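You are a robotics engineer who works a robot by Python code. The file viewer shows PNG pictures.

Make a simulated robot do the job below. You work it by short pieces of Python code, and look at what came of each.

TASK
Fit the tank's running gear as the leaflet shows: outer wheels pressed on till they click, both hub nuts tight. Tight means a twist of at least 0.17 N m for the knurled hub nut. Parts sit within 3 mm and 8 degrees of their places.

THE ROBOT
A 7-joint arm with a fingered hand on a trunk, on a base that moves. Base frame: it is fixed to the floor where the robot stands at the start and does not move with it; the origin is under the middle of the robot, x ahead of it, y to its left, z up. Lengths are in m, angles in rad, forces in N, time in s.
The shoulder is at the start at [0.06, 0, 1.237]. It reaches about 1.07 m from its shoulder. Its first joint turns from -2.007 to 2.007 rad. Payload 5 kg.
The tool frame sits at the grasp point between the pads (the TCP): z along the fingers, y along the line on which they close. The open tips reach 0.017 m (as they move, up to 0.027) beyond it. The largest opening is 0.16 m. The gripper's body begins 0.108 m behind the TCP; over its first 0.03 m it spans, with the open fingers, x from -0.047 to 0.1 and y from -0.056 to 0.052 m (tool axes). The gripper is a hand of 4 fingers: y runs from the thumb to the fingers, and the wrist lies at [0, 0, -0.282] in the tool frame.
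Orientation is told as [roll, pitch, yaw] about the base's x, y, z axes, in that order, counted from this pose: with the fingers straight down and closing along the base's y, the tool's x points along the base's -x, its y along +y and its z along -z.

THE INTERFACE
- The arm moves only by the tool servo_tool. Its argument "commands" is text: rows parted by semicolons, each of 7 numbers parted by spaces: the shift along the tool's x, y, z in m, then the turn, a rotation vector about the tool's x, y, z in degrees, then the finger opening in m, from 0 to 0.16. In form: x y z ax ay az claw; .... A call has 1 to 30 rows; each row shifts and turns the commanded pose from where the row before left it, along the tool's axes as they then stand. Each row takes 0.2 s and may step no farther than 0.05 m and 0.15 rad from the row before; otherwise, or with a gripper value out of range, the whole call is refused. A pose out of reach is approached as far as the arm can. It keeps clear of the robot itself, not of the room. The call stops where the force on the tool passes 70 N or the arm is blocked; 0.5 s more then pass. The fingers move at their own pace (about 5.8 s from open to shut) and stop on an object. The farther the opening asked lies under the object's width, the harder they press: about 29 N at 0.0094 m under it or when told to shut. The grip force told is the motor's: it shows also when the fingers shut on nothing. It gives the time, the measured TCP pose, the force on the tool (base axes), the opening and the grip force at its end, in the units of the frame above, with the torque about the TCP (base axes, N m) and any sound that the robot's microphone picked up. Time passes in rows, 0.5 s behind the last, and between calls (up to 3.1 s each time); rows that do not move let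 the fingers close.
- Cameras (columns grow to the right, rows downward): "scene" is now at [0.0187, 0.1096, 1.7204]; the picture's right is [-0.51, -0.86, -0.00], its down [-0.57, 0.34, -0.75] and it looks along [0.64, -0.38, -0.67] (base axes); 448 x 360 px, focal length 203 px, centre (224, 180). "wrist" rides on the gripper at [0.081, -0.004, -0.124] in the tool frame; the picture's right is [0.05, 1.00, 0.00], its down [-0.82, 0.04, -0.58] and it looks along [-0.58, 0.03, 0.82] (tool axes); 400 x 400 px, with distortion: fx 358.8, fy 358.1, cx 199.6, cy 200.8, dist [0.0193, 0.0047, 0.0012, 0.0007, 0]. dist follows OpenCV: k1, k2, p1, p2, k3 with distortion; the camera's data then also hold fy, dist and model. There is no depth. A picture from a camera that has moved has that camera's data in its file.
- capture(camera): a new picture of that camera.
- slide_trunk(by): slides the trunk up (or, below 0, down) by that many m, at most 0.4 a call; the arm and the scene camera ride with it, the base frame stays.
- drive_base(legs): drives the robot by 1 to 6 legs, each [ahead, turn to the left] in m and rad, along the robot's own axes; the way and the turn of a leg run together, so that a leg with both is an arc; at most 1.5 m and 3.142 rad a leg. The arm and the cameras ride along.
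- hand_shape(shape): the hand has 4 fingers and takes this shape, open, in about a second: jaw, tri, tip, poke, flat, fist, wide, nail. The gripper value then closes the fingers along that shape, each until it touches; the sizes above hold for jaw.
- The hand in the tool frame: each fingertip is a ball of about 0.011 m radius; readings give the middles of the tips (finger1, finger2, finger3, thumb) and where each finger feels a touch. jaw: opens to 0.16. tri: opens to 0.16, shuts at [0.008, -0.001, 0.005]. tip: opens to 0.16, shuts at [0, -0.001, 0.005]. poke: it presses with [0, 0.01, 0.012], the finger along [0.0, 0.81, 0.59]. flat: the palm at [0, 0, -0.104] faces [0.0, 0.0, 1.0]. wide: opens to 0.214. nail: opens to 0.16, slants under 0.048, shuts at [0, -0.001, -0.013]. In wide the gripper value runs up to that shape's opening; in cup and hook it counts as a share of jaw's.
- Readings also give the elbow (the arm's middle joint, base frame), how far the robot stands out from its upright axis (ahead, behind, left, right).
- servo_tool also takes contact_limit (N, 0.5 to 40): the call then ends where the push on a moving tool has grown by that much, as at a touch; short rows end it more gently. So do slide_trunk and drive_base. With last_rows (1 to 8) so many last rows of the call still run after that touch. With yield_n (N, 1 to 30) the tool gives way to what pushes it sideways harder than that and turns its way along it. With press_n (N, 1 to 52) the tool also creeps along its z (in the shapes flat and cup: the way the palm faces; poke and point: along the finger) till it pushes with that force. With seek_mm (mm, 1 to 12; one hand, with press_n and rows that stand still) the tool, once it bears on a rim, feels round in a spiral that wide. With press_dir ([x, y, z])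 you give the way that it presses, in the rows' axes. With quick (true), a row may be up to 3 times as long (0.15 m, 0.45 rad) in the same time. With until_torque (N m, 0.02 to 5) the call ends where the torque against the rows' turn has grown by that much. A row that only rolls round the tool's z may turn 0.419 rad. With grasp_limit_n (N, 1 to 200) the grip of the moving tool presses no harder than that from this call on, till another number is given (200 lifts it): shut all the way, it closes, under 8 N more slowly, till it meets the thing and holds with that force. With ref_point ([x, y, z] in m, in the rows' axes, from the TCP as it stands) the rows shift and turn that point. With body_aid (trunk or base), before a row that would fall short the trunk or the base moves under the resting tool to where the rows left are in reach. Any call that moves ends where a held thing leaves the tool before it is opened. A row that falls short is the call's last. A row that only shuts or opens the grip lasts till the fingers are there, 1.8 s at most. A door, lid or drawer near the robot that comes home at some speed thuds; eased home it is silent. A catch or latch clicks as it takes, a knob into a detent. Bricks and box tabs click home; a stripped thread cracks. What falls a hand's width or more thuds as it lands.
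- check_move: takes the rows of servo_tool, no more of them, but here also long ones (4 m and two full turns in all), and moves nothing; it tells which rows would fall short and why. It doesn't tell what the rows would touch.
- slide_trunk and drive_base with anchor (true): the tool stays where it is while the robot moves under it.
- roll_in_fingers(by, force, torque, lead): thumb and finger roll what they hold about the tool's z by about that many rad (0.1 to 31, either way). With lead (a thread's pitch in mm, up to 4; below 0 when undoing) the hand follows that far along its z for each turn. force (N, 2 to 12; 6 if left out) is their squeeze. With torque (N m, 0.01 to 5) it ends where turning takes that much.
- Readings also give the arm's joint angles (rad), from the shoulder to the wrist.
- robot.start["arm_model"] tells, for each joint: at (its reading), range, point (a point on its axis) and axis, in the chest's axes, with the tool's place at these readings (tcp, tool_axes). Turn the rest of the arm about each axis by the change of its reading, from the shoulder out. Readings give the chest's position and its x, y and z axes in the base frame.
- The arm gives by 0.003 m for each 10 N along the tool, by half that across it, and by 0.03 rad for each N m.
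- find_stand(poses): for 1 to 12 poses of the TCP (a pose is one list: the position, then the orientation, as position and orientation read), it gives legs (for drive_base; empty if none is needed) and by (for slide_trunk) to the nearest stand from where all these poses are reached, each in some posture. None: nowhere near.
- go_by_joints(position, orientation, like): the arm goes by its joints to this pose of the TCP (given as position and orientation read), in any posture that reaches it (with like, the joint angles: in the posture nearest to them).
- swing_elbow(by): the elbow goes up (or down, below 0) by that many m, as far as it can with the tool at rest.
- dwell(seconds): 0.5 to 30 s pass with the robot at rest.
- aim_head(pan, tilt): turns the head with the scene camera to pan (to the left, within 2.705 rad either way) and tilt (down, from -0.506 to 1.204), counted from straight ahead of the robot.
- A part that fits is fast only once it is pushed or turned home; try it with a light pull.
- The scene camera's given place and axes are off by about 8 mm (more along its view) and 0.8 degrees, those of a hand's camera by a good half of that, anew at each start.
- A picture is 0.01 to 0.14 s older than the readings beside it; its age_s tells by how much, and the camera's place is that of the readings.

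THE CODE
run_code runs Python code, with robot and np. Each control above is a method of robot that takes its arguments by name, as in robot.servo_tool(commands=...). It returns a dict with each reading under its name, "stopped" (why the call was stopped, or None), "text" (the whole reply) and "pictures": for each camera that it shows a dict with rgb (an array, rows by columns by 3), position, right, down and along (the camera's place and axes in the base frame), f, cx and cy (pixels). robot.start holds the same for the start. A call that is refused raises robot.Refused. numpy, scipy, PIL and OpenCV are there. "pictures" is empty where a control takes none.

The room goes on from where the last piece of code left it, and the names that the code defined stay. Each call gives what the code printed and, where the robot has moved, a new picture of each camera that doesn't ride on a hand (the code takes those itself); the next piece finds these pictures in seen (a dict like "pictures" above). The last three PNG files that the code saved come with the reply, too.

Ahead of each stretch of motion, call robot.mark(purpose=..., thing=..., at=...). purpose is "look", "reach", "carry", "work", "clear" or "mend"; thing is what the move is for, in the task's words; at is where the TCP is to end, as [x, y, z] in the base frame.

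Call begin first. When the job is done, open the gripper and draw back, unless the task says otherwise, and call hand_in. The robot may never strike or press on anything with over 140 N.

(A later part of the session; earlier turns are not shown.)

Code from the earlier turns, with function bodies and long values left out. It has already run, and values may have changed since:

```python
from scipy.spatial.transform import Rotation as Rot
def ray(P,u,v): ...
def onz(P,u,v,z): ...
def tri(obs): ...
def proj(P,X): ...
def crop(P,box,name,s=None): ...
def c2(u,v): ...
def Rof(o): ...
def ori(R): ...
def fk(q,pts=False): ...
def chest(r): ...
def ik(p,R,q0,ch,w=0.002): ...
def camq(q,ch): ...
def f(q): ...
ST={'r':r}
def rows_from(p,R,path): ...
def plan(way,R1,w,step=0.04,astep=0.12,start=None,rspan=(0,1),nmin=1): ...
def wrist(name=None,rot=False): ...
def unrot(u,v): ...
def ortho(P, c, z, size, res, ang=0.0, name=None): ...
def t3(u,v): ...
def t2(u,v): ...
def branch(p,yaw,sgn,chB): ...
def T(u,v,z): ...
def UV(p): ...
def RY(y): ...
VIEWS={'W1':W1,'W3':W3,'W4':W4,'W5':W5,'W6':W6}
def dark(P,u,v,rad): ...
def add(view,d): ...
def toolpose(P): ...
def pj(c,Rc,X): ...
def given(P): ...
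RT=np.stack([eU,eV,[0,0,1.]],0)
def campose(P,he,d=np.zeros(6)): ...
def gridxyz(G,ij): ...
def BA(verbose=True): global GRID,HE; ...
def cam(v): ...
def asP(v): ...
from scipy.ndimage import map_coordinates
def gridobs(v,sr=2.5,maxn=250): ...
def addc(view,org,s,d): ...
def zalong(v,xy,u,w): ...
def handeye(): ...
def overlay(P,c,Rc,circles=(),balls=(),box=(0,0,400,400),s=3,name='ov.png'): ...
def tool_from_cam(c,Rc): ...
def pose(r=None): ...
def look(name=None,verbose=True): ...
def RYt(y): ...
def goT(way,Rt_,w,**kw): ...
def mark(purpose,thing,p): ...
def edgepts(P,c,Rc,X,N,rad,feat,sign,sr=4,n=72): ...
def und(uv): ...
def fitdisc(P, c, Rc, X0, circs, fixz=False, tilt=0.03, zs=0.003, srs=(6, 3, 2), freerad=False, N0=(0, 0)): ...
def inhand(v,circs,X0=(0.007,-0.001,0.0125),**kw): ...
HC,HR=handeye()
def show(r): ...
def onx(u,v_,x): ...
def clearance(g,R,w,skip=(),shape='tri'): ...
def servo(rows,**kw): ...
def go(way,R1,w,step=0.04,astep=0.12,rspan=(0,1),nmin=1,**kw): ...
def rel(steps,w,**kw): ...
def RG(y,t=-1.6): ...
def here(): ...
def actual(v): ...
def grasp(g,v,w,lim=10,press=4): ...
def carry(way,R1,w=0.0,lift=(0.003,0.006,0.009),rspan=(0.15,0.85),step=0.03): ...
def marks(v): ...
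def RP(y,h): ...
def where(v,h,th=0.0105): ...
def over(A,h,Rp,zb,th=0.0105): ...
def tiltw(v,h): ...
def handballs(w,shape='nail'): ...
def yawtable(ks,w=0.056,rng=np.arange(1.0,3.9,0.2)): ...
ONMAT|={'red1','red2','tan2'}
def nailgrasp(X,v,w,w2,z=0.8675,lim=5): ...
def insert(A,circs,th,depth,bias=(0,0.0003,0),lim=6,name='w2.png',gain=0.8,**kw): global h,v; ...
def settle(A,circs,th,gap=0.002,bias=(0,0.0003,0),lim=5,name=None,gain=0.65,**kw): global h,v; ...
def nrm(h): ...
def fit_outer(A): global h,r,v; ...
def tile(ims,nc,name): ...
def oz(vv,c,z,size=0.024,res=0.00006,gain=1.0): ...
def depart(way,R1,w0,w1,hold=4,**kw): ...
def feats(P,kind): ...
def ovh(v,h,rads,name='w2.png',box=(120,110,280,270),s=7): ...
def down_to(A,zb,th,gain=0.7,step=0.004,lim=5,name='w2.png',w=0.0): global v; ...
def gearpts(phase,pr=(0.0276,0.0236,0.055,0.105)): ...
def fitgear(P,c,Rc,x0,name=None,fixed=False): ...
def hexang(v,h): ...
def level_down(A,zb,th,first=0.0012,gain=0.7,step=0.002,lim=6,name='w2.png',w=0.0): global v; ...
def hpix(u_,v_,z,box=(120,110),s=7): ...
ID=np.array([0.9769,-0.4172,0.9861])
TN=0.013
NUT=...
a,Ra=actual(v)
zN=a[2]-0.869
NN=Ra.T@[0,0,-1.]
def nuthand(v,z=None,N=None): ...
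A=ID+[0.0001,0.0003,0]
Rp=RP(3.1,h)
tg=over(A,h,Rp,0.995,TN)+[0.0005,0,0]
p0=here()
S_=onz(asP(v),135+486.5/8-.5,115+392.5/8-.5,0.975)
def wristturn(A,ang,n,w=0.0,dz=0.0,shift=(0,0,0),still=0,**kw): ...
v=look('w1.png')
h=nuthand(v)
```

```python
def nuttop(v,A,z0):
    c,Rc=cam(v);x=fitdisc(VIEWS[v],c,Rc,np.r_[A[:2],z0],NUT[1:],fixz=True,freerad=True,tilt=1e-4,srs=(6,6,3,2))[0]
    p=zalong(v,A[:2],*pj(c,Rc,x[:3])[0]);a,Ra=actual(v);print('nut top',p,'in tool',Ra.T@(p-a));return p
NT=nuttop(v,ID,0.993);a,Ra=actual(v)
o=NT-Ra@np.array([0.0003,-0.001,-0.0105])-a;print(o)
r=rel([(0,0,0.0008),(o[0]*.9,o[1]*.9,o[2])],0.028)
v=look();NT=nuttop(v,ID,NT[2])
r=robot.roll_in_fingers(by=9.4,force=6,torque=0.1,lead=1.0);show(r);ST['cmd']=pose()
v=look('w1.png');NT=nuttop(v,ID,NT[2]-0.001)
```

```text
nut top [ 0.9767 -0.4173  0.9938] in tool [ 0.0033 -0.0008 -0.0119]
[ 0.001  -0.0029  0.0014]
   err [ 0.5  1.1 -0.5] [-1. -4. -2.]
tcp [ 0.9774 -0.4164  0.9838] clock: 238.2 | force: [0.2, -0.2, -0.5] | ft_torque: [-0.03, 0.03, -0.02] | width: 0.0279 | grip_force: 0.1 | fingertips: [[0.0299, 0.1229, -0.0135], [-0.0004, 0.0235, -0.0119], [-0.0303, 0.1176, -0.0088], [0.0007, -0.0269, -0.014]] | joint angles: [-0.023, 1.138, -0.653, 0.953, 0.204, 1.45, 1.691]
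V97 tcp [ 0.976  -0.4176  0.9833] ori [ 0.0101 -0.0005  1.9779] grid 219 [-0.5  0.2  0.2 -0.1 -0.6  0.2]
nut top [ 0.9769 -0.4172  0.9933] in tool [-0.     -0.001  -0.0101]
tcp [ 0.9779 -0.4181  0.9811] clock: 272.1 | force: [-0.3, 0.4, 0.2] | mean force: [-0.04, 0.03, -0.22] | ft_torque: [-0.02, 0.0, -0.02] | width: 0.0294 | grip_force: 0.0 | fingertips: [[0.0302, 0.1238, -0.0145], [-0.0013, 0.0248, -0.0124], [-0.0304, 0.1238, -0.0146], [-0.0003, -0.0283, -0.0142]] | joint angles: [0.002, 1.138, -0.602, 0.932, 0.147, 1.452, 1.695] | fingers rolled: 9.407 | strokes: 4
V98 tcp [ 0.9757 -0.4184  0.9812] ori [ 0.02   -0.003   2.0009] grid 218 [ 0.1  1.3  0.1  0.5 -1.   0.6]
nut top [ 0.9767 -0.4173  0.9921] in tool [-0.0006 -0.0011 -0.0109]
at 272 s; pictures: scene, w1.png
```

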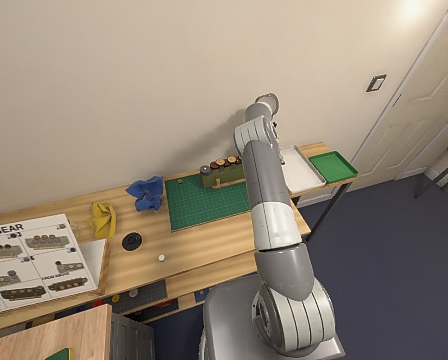

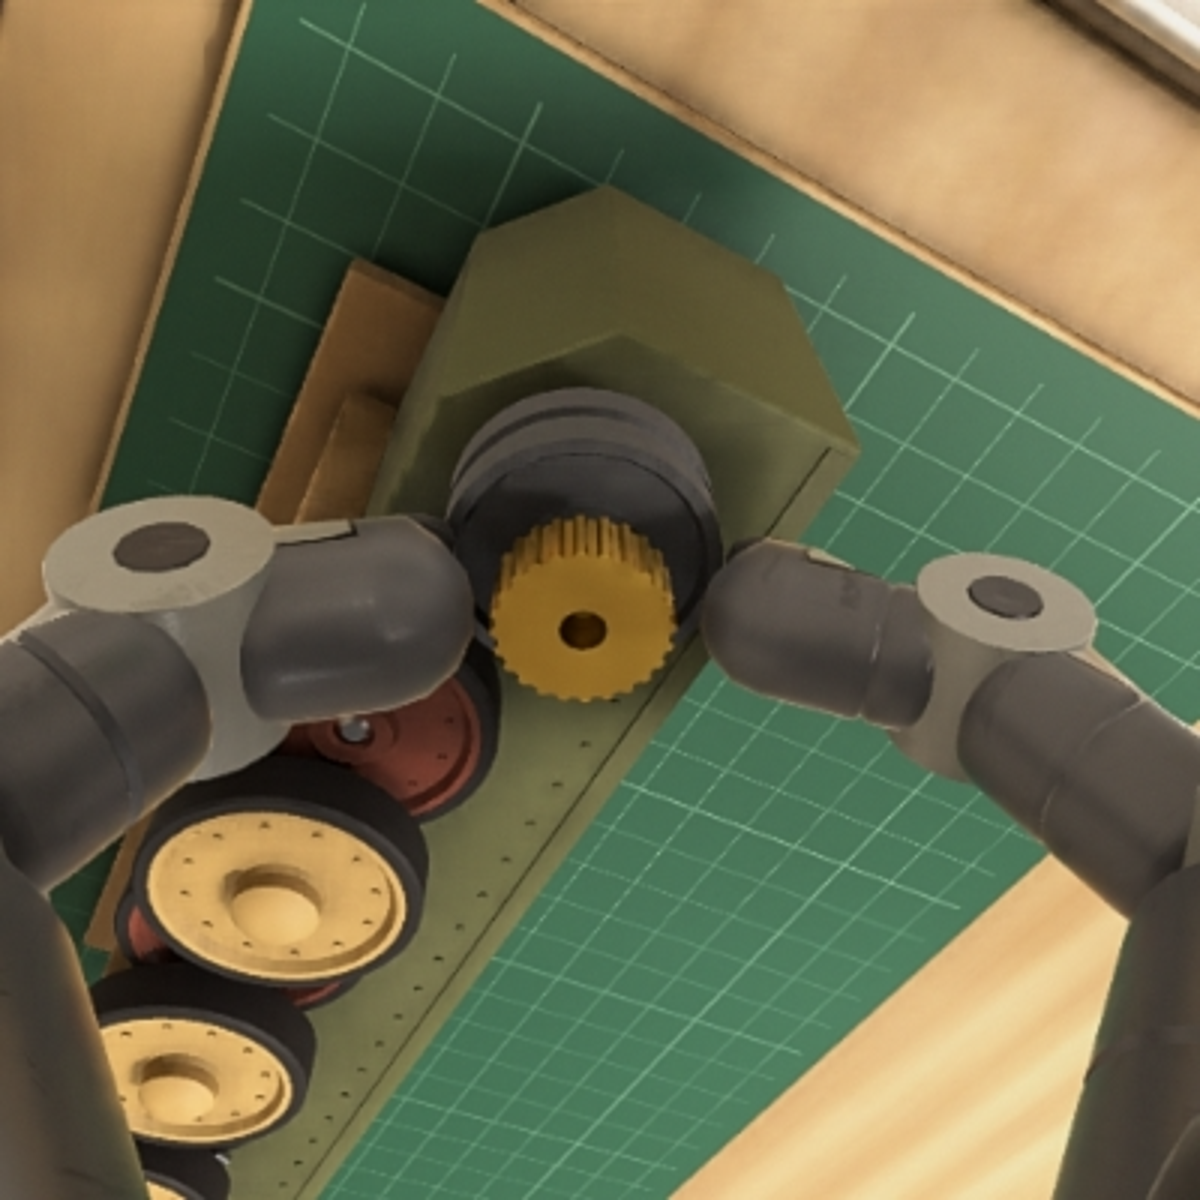

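```python
r=robot.roll_in_fingers(by=28,force=7,torque=0.24,lead=1.0);show(r);ST['cmd']=pose()
v=look('w1.png');NT=nuttop(v,ID,NT[2]-0.002)
```

```text
tcp [ 0.9786 -0.4216  0.9802] clock: 347.9 | force: [-0.1, -0.2, 0.2] | mean force: [-0.14, -0.92, 0.11] | ft_torque: [-0.01, -0.01, 0.0] | width: 0.0274 | grip_force: 0.1 | fingertips: [[0.0305, 0.1217, -0.0117], [0.0002, 0.024, -0.0126], [-0.0305, 0.122, -0.0122], [0.0007, -0.0261, -0.0135]] | joint angles: [0.003, 1.159, -0.623, 0.899, 0.147, 1.484, 1.892] | fingers rolled: 19.059 | strokes: 9
V99 tcp [ 0.9771 -0.4216  0.9806] ori [0.0319 0.0037 1.7958] grid 215 [-0.8  0.1 -0.  -0.2  0.1  2.4]
nut top [ 0.9767 -0.4173  0.9899] in tool [-0.0043 -0.0003 -0.0094]
at 348 s; pictures: scene, w1.png
```

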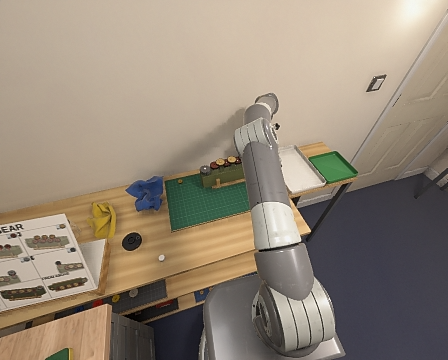

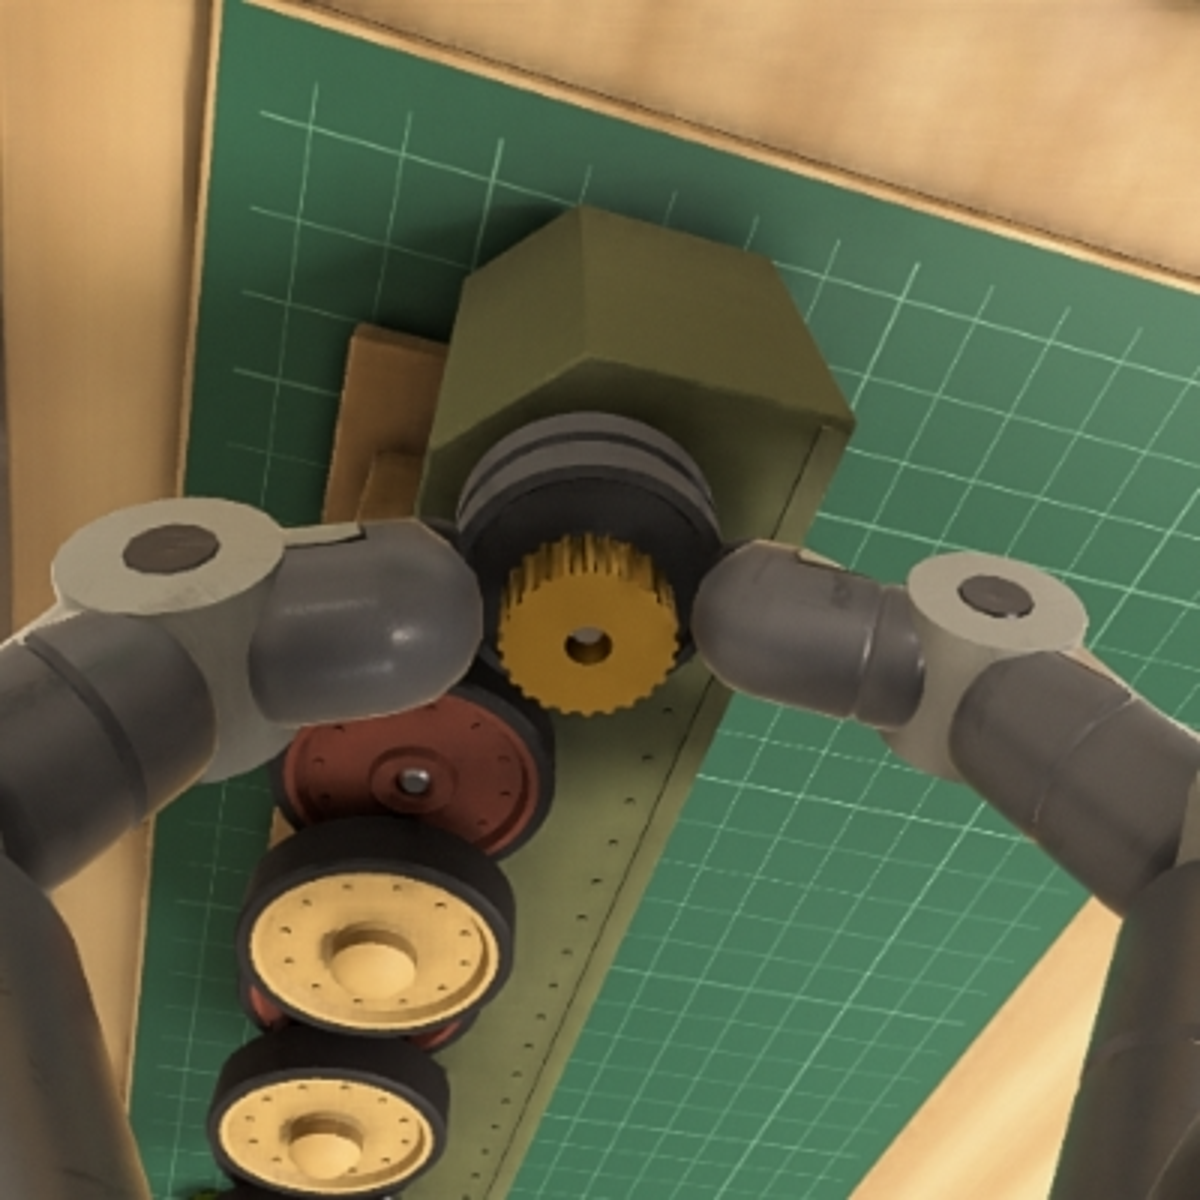

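```python
print(r['text']);print({k:x for k,x in r.items() if k not in('text','pictures')})
```

```text
clock: 347.9
position: [0.8814, -0.5988, 0.9802]
orientation: [0.031, 0.003, 1.606]
force: [-0.1, -0.2, 0.2]
mean force: [-0.14, -0.92, 0.11]
ft_torque: [-0.01, -0.01, 0.0]
width: 0.0274
grip_force: 0.1
shape: nail
fingertips: [[0.0305, 0.1217, -0.0117], [0.0002, 0.024, -0.0126], [-0.0305, 0.122, -0.0122], [0.0007, -0.0261, -0.0135]]
joint angles: [0.003, 1.159, -0.623, 0.899, 0.147, 1.484, 1.892]
elbow: [0.6079, -0.3409, 1.3617]
trunk travel left (down, up): [-0.846, 0.144]
robot x, y, heading: [0.2052, -0.1967, -0.28]
stands out: [0.857, 0.302, 0.345, 0.345]
chest position: [0.2037, -0.1987, 1.237]
chest axes: [[0.9596, -0.2814, -0.0001], [0.2814, 0.9596, 0.0], [0.0001, 0.0, 1.0]]
head pan, tilt: [-0.199, 0.85]
fingers rolled: 19.059
strokes: 9
{'stopped': None, 'clock': 347.9, 'position': [0.8814, -0.5988, 0.9802], 'orientation': [0.031, 0.003, 1.606], 'force': [-0.1, -0.2, 0.2], 'mean force': [-0.14, -0.92, 0.11], 'ft_torque': [-0.01, -0.01, 0.0], 'width': 0.0274, 'grip_force': 0.1, 'shape': 'nail', 'fingertips': [[0.0305, 0.1217, -0.0117], [0.0002, 0.024, -0.0126], [-0.0305, 0.122, -0.0122], [0.0007, -0.0261, -0.0135]], 'joint angles': [0.003, 1.159, -0.623, 0.899, 0.147, 1.484, 1.892], 'elbow': [0.6079, -0.3409, 1.3617], 'trunk travel left (down, up)': [-0.846, 0.144], 'robot x, y, heading': [0.2052, -0.1967, -0.28], 'stands out': [0.857, 0.302, 0.345, 0.345], 'chest position': [0.2037, -0.1987, 1.237], 'chest axes': [[0.9596, -0.2814, -0.0001], [0.2814, 0.9596, 0.0], [0.0001, 0.0, 1.0]], 'head pan, tilt': [-0.199, 0.85], 'fingers rolled': 19.059, 'strokes': 9}
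at 348 s; pictures: none, as the robot has not moved
```

```python
def center(NT,yaw,zt=-0.0095,w=0.029,gain=0.9,nmin=2):
    a,Ra=actual(v);Rn=RYt(yaw);o=NT-Rn@np.array([0.0,-0.001,zt])-a;o[:2]*=gain
    return goT([here()+o],Rn@Ra.T@RT@ST['cmd'][1],w,nmin=nmin)
def twist(r,A):
    p=UV(r['position']);F=RT@np.array(r.get('mean force',r['force']));a=actual(v)[0];return r['ft_torque'][2]+np.cross(a-A,F)[2]
r=center(NT,1.85)
v=look();NT=nuttop(v,ID,NT[2])
r=servo(['0 0 0 0 0 0 0']*2,grasp_limit_n=14);show(r)
v=look('w1.png');print('twist',twist(r,ID))
r=wristturn(ID,0.45,15,until_torque=0.2)
v=look('w2.png');print('twist',twist(r,ID));NT=nuttop(v,ID,NT[2])
```

```text
err [0.1 0.6 0.2] [-5.  3. -5.]
tcp [ 0.9775 -0.4173  0.9803] clock: 348.8 | force: [-0.8, -0.4, -0.2] | ft_torque: [0.03, -0.03, 0.01] | width: 0.0286 | grip_force: 0.1 | fingertips: [[0.0294, 0.1227, -0.0131], [0.0, 0.0249, -0.0125], [-0.0305, 0.122, -0.0122], [-0.0006, -0.0277, -0.0131]] | joint angles: [-0.005, 1.126, -0.602, 0.963, 0.175, 1.417, 1.848]
V100 tcp [ 0.9763 -0.4176  0.9799] ori [0.0031 0.0015 1.8463] grid 216 [-0.4 -0.4  0.2 -0.7 -1.4  0.4]
nut top [ 0.9769 -0.4172  0.9897] in tool [-0.0002 -0.0007 -0.0098]
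   err [-0.2 -0.  -0.2] [-4.  4. -4.]
tcp [ 0.9772 -0.4179  0.9799] clock: 350.2 | force: [-0.3, -0.1, 0.0] | mean force: [-0.4, -0.09, 0.04] | ft_torque: [-0.03, 0.01, 0.0] | width: 0.0177 | grip_force: 14.0 | fingertips: [[0.0302, 0.1049, 0.0003], [-0.0002, 0.0172, -0.0116], [-0.0297, 0.1072, -0.0005], [0.0002, -0.0219, -0.0139]] | touch: [-, [0.0004, 0.0105, -0.0131], -, [0.0005, -0.0117, -0.0141]] | joint angles: [-0.003, 1.126, -0.604, 0.963, 0.175, 1.417, 1.85]
V101 tcp [ 0.976  -0.4182  0.9795] ori [0.004  0.0018 1.8448] grid 211 [-0.5 -0.5  0.2 -0.7 -1.4  0.3]
twist -0.00022619819137418767
   err [-1.2 -3.2  0.3] [ 6.  2. -3.]
tcp [ 0.9759 -0.4205  0.9804] clock: 354.8 | force: [-1.6, -3.3, 0.4] | ft_torque: [-0.02, -0.01, 0.09] | width: 0.0172 | grip_force: 13.5 | fingertips: [[0.0298, 0.0958, 0.0041], [-0.0002, 0.0172, -0.0116], [-0.0296, 0.0956, 0.004], [0.0001, -0.0228, -0.0142]] | touch: [-, [-0.0017, 0.0113, -0.0127], -, [-0.001, -0.013, -0.0137]] | joint angles: [-0.033, 1.152, -0.696, 0.96, 0.255, 1.456, 2.243]
V102 tcp [ 0.9749 -0.4203  0.98  ] ori [ 0.0043 -0.0045  1.3969] grid 137 [ 0.  -0.6  0.7 -1.  -0.4  2.6]
twist 0.09408922897918484
nut top [ 0.9769 -0.4172  0.9895] in tool [-0.0034 -0.0014 -0.0095]
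at 355 s; pictures: scene, w1.png, w2.png
```

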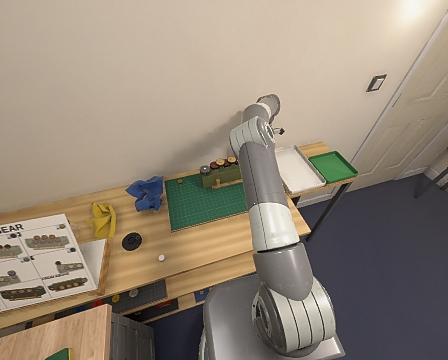

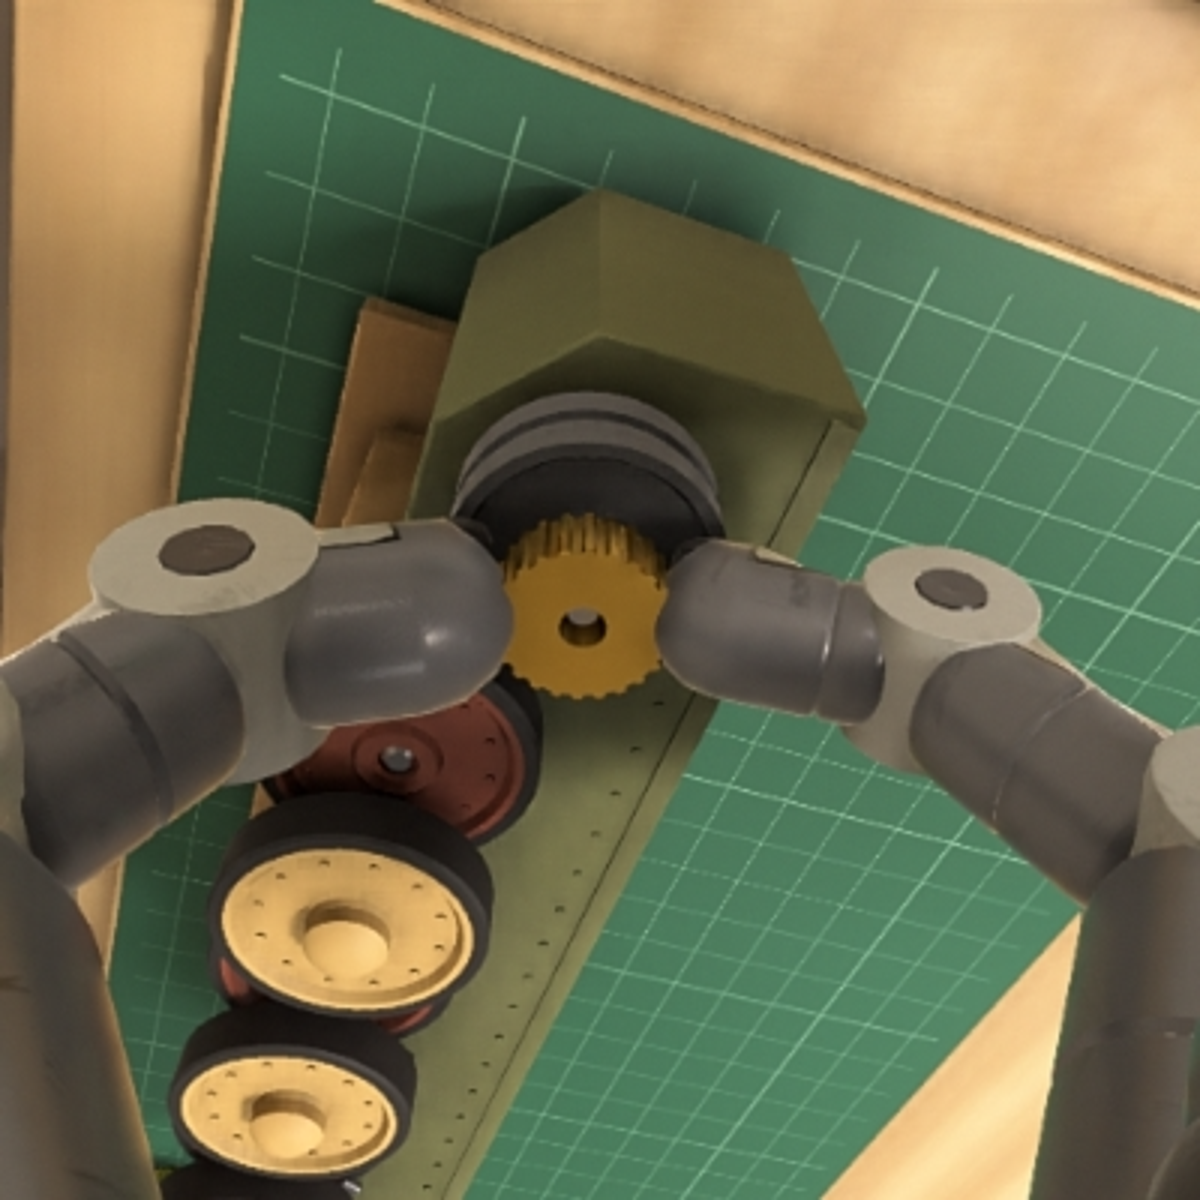

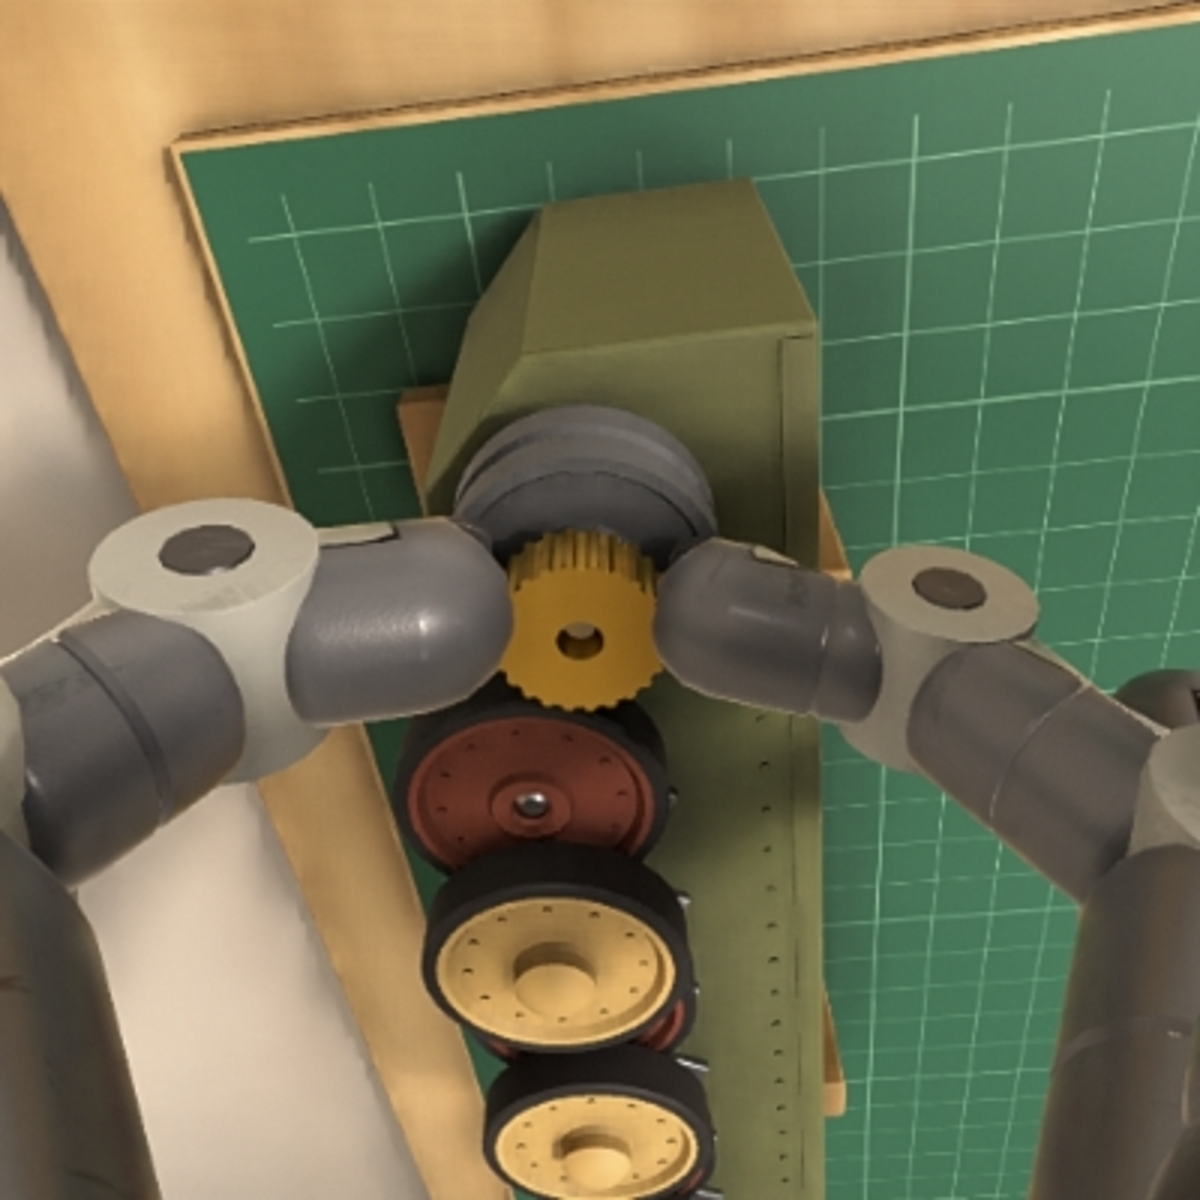

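```python
def knurl(vv,A,z):
    c,Rc=cam(vv);x=fitdisc(VIEWS[vv],c,Rc,np.r_[A[:2],z],NUT[1:],fixz=True,freerad=True,tilt=1e-4)[0]
    yaw=ori(actual(vv)[1])[2];th=yaw+np.radians(np.arange(-52,52,0.5));f=feats(VIEWS[vv],'yel')
    pr=np.mean([map_coordinates(f,pj(c,Rc,x[:3]+rr*np.stack([np.cos(th),np.sin(th),0*th],1)).T[::-1],order=1) for rr in(0.0115,0.0117,0.0119)],0)
    pr=pr-np.polyval(np.polyfit(th-yaw,pr,3),th-yaw)
    sp={k:(pr*np.exp(1j*k*th)).mean() for k in range(20,30)};k=max(sp,key=lambda k:abs(sp[k]))
    return k,round(np.degrees(np.angle(sp[24]))/24%15,1),round(abs(sp[24]),1)
for vv in('V97','V98','V99','V100','V101','V102'): print(vv,knurl(vv,ID,{'V97':.9933,'V98':.9921}.get(vv,0.9897)))
tile([oz(vv,ID[:2],0.9897,0.04,0.0001,1.3) for vv in('V99','V100','V101','V102')],4,'o1.png')
```

```text
V97 (24, np.float64(11.4), np.float64(6.1))
V98 (24, np.float64(13.4), np.float64(5.7))
V99 (24, np.float64(14.3), np.float64(5.8))
V100 (24, np.float64(14.5), np.float64(6.7))
V101 (24, np.float64(14.5), np.float64(5.9))
V102 (24, np.float64(14.2), np.float64(7.8))
at 355 s; pictures: o1.png
```

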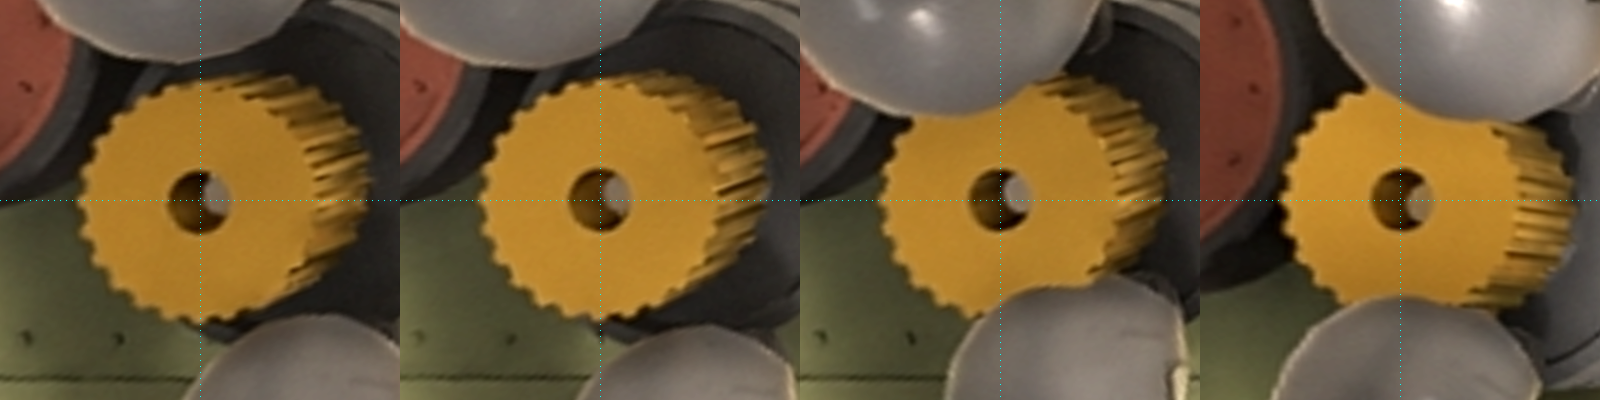

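```python
import inspect
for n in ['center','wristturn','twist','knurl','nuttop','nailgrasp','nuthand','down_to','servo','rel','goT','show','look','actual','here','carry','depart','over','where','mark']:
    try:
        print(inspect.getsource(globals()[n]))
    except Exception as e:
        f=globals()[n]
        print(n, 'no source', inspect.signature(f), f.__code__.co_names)
v=look('cur')
print(actual(v)[0], here(), NT)
```

```text
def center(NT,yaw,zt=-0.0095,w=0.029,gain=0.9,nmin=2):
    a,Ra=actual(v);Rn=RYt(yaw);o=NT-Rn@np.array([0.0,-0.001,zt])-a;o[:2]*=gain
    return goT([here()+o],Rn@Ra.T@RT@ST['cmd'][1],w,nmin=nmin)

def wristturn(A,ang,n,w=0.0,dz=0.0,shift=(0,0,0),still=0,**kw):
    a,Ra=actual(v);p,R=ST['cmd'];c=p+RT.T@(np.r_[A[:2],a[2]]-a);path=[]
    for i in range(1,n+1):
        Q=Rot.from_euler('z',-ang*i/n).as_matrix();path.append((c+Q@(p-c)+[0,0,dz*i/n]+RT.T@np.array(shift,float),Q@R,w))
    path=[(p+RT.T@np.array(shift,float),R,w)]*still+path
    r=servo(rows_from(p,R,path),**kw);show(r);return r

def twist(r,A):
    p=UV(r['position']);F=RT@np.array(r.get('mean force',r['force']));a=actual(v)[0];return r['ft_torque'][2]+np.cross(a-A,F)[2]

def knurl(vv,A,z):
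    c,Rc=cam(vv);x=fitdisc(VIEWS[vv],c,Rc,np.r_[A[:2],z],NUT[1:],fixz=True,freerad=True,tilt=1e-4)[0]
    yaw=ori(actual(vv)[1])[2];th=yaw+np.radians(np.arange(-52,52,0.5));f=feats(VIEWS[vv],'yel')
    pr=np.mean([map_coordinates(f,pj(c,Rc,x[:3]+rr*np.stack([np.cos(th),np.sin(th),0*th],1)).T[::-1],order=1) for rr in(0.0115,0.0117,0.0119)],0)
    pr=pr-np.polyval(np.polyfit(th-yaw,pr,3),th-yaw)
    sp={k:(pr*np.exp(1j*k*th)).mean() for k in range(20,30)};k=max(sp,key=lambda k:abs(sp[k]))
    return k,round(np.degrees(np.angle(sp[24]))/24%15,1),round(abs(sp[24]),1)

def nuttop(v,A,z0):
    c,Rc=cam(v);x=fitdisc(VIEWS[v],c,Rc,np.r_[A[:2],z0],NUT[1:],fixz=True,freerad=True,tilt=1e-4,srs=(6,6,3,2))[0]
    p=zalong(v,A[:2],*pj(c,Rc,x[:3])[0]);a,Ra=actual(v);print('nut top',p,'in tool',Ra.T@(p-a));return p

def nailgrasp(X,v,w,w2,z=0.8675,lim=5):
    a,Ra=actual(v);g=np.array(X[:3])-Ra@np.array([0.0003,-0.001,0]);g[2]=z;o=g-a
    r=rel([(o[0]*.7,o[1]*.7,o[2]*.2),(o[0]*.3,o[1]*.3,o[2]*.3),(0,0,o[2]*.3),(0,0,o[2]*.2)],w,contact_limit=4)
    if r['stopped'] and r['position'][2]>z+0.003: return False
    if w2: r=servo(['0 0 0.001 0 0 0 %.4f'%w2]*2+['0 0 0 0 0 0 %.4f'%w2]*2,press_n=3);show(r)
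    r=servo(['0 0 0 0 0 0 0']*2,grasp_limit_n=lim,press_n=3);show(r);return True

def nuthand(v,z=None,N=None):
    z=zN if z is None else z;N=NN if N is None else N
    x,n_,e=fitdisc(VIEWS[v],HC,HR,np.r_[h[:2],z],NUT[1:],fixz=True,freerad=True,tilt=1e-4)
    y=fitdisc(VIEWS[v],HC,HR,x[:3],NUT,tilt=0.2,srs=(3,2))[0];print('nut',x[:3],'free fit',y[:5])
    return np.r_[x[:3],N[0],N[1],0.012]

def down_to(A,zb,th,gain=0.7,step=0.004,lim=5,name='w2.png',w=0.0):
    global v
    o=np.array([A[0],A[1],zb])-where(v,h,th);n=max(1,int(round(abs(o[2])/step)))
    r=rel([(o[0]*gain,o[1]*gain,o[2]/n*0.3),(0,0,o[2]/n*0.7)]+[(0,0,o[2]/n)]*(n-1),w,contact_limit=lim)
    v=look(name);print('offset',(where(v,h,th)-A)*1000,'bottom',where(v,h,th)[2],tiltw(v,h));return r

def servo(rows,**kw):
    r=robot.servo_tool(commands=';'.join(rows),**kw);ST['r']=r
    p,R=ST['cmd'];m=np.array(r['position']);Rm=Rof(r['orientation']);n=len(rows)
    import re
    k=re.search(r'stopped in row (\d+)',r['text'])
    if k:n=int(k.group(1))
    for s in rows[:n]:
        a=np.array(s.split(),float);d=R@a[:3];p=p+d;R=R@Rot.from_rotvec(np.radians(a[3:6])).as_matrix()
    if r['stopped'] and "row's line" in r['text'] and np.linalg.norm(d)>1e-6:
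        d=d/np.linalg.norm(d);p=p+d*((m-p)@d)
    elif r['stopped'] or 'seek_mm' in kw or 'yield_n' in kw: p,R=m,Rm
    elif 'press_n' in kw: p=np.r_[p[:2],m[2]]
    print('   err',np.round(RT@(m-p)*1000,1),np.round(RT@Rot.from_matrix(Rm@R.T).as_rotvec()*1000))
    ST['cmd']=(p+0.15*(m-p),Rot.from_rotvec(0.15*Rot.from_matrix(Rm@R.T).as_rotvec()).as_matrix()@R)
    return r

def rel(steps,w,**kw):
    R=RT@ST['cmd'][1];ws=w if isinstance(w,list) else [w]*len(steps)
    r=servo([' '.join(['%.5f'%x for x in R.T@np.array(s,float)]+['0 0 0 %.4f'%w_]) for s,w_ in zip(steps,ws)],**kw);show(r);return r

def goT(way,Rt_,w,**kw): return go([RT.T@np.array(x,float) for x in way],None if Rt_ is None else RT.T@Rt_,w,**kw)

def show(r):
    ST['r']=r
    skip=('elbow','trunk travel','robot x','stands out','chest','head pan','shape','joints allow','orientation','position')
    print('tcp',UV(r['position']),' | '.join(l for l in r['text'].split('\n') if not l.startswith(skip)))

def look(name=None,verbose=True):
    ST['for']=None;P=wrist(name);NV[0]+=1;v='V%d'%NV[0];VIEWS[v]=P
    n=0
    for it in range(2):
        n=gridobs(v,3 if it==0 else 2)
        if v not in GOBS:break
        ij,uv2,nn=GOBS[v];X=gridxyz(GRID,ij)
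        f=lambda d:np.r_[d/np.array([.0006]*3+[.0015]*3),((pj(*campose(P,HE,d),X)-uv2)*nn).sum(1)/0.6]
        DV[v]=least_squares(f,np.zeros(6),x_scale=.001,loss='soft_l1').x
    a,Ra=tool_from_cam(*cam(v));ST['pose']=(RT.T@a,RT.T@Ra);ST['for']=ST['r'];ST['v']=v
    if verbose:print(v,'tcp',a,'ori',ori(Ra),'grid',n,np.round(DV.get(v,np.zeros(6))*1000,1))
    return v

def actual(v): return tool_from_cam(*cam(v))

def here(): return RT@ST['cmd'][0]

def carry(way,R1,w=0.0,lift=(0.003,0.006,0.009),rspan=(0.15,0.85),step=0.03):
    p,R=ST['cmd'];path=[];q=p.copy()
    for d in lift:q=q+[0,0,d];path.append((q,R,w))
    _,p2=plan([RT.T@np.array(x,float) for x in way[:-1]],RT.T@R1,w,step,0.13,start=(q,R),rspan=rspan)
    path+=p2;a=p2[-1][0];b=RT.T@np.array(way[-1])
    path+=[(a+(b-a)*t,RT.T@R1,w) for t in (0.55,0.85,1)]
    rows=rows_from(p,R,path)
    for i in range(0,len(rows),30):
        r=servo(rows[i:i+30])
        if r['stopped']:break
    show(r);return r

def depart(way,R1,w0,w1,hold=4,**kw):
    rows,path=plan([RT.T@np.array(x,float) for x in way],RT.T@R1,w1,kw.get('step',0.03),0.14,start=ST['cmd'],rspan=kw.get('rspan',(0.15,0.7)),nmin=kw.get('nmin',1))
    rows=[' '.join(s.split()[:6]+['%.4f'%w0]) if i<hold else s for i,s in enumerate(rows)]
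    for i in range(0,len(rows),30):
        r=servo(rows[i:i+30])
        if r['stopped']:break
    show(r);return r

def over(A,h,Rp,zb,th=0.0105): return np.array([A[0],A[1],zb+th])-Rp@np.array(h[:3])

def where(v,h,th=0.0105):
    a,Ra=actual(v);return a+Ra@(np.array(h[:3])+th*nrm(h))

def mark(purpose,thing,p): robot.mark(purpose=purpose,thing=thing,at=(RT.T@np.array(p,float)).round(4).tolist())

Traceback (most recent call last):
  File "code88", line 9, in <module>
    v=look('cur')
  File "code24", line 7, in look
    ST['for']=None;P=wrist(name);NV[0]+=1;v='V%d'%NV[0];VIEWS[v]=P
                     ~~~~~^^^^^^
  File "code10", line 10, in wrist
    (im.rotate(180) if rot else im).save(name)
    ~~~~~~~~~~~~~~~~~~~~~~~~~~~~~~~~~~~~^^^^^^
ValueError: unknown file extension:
at 355 s; pictures: none, as the robot has not moved
```

```python
v=look('w1.png')
print(actual(v)[0], here(), NT)
print(ST['r']['text'])
```

```text
V103 tcp [ 0.9749 -0.4203  0.98  ] ori [ 0.0043 -0.0045  1.3969] grid 137 [ 0.  -0.6  0.7 -1.  -0.4  2.7]
[ 0.9749 -0.4203  0.98  ] [ 0.9769 -0.4177  0.9801] [ 0.9769 -0.4172  0.9895]
clock: 354.8
position: [0.8789, -0.5972, 0.9804]
orientation: [0.004, -0.005, 1.206]
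force: [-1.6, -3.3, 0.4]
ft_torque: [-0.02, -0.01, 0.09]
width: 0.0172
grip_force: 13.5
shape: nail
fingertips: [[0.0298, 0.0958, 0.0041], [-0.0002, 0.0172, -0.0116], [-0.0296, 0.0956, 0.004], [0.0001, -0.0228, -0.0142]]
touch: [-, [-0.0017, 0.0113, -0.0127], -, [-0.001, -0.013, -0.0137]]
joint angles: [-0.033, 1.152, -0.696, 0.96, 0.255, 1.456, 2.243]
elbow: [0.6082, -0.3309, 1.3674]
joints allow a turn about the tool's z of: [1.047, -5.76]
trunk travel left (down, up): [-0.846, 0.144]
robot x, y, heading: [0.2052, -0.1967, -0.282]
stands out: [0.851, 0.302, 0.345, 0.345]
chest position: [0.2037, -0.1991, 1.237]
chest axes: [[0.9595, -0.2816, -0.0002], [0.2816, 0.9595, 0.0004], [0.0001, -0.0004, 1.0]]
head pan, tilt: [-0.199, 0.85]
at 355 s; pictures: w1.png
```

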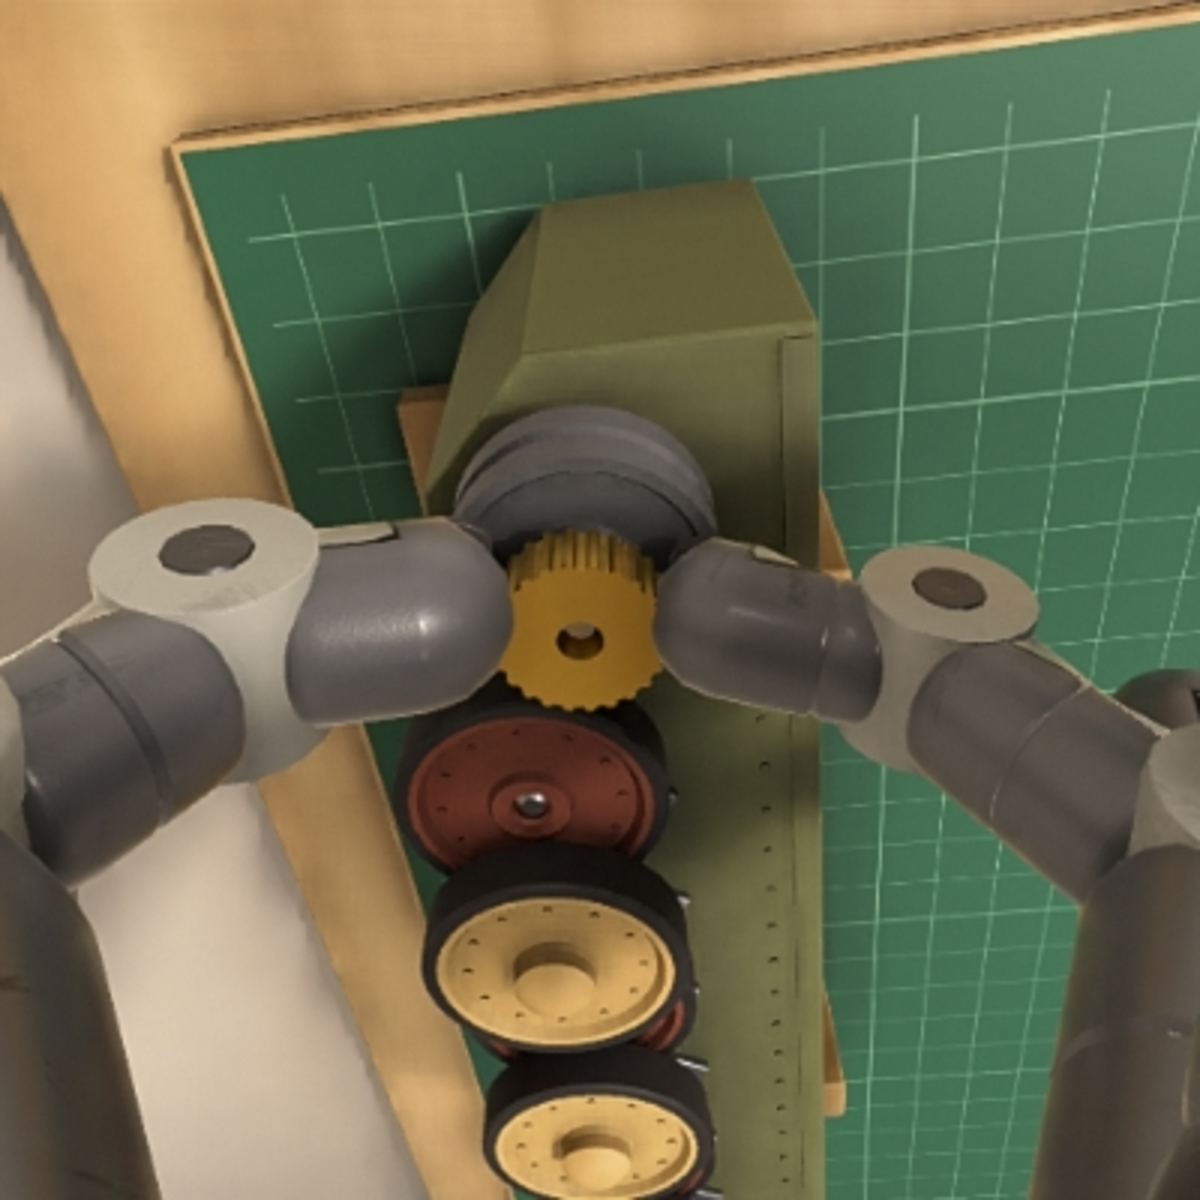

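```python
mark('work','hub nut on the idler',(ID[0],ID[1],0.98))
r=servo(['0 0 0 0 0 0 0.029']);show(r)
v=look()
r=center(NT,2.05,zt=-0.0105,nmin=5)
v=look('w1.png');p=nuttop(v,ID,0.9897);print(knurl(v,ID,0.9897))
```

```text
err [ 1.4 -0.6  1.5] [ 3.  1. -4.]
tcp [ 0.9782 -0.4184  0.9816] clock: 356.2 | force: [0.1, 0.1, -0.3] | mean force: [-0.63, -0.78, -0.52] | ft_torque: [0.01, -0.03, 0.01] | width: 0.0288 | grip_force: 0.0 | fingertips: [[0.0306, 0.1222, -0.0126], [-0.0001, 0.0251, -0.0122], [-0.0303, 0.1233, -0.0127], [-0.0008, -0.0276, -0.0142]] | joint angles: [-0.037, 1.152, -0.696, 0.958, 0.257, 1.457, 2.246]
V104 tcp [ 0.9757 -0.4185  0.9809] ori [ 0.0032 -0.0037  1.3948] grid 152 [ 0.  -0.4  0.1 -2.3 -0.1  1. ]
   err [0.  0.2 0.2] [-1.  1.  3.]
tcp [ 0.9774 -0.4169  0.9787] clock: 358.1 | force: [-0.1, -0.5, 0.9] | ft_torque: [0.0, 0.0, 0.01] | width: 0.029 | grip_force: 0.0 | fingertips: [[0.029, 0.1251, -0.015], [-0.0001, 0.0251, -0.0122], [-0.0297, 0.1247, -0.0147], [-0.0008, -0.0276, -0.0142]] | touch: [-, [-0.0007, 0.0175, -0.0018], -, -] | joint angles: [0.014, 1.112, -0.557, 0.97, 0.14, 1.395, 1.662]
V105 tcp [ 0.9762 -0.4183  0.9792] ori [0.     0.0031 2.0564] grid 215 [-0.6  0.   0.2  0.  -1.   1.5]
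nut top [ 0.9769 -0.4172  0.9895] in tool [-0.0006 -0.0012 -0.0103]
(24, np.float64(14.5), np.float64(5.8))
at 358 s; pictures: scene, w1.png
```

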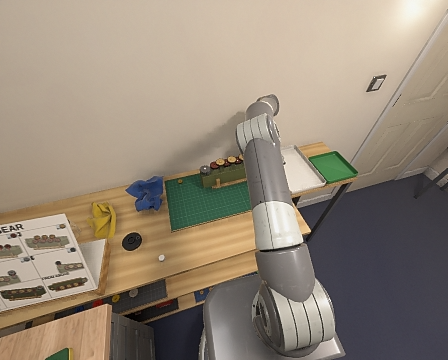

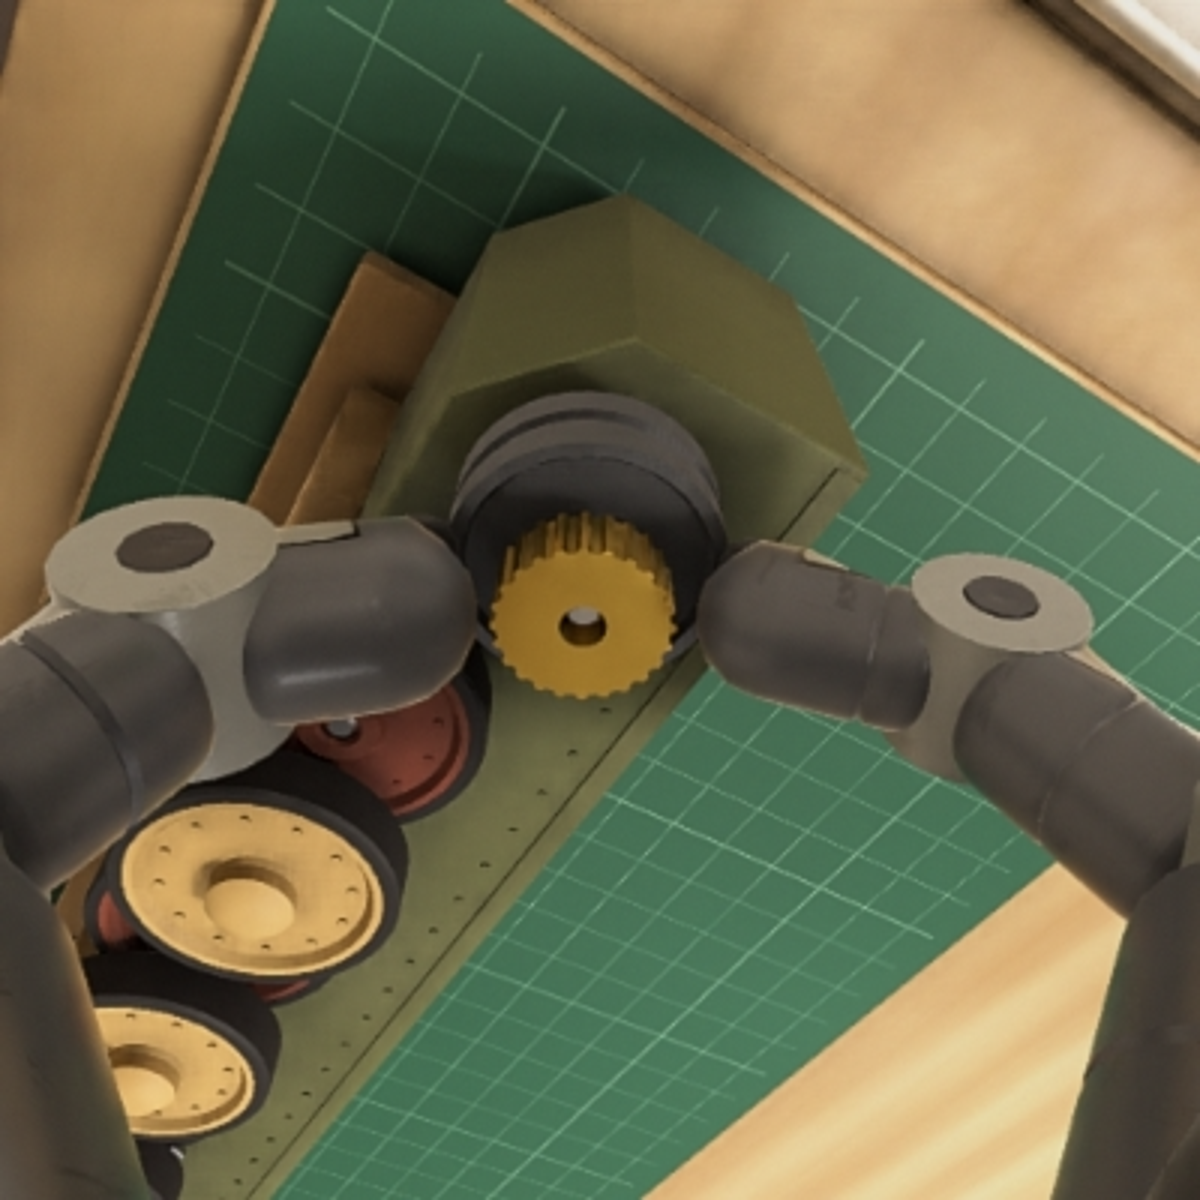

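```python
r=servo(['-0.0005 0 -0.0005 0 0 0 0','0 0 0 0 0 0 0','0 0 0 0 0 0 0'],grasp_limit_n=200);show(r)
v=look('w1.png');p=nuttop(v,ID,0.9897);print(knurl(v,ID,0.9897),twist(r,ID))
```

```text
err [ 0.2 -0.9  0.5] [-1.  2. -1.]
tcp [ 0.9773 -0.4175  0.9795] clock: 360.4 | force: [0.2, -0.3, -0.4] | mean force: [-0.38, -0.06, -0.05] | ft_torque: [0.0, 0.04, -0.04] | width: 0.0176 | grip_force: 28.7 | fingertips: [[0.0305, 0.0947, 0.0039], [0.0005, 0.0178, -0.0133], [-0.0298, 0.0977, 0.004], [-0.0003, -0.0216, -0.0151]] | touch: [-, [0.0016, 0.0112, -0.0128], -, [0.0004, -0.0127, -0.0153]] | joint angles: [0.012, 1.11, -0.557, 0.972, 0.14, 1.395, 1.665]
V106 tcp [ 0.976  -0.4175  0.9792] ori [0.0008 0.0023 2.0518] grid 209 [-0.7  0.1  0.2  0.2 -1.   1.1]
nut top [ 0.9769 -0.4172  0.9895] in tool [ 0.0001 -0.0009 -0.0104]
(24, np.float64(14.3), np.float64(5.5)) -0.04000758762869301
at 360 s; pictures: scene, w1.png
```

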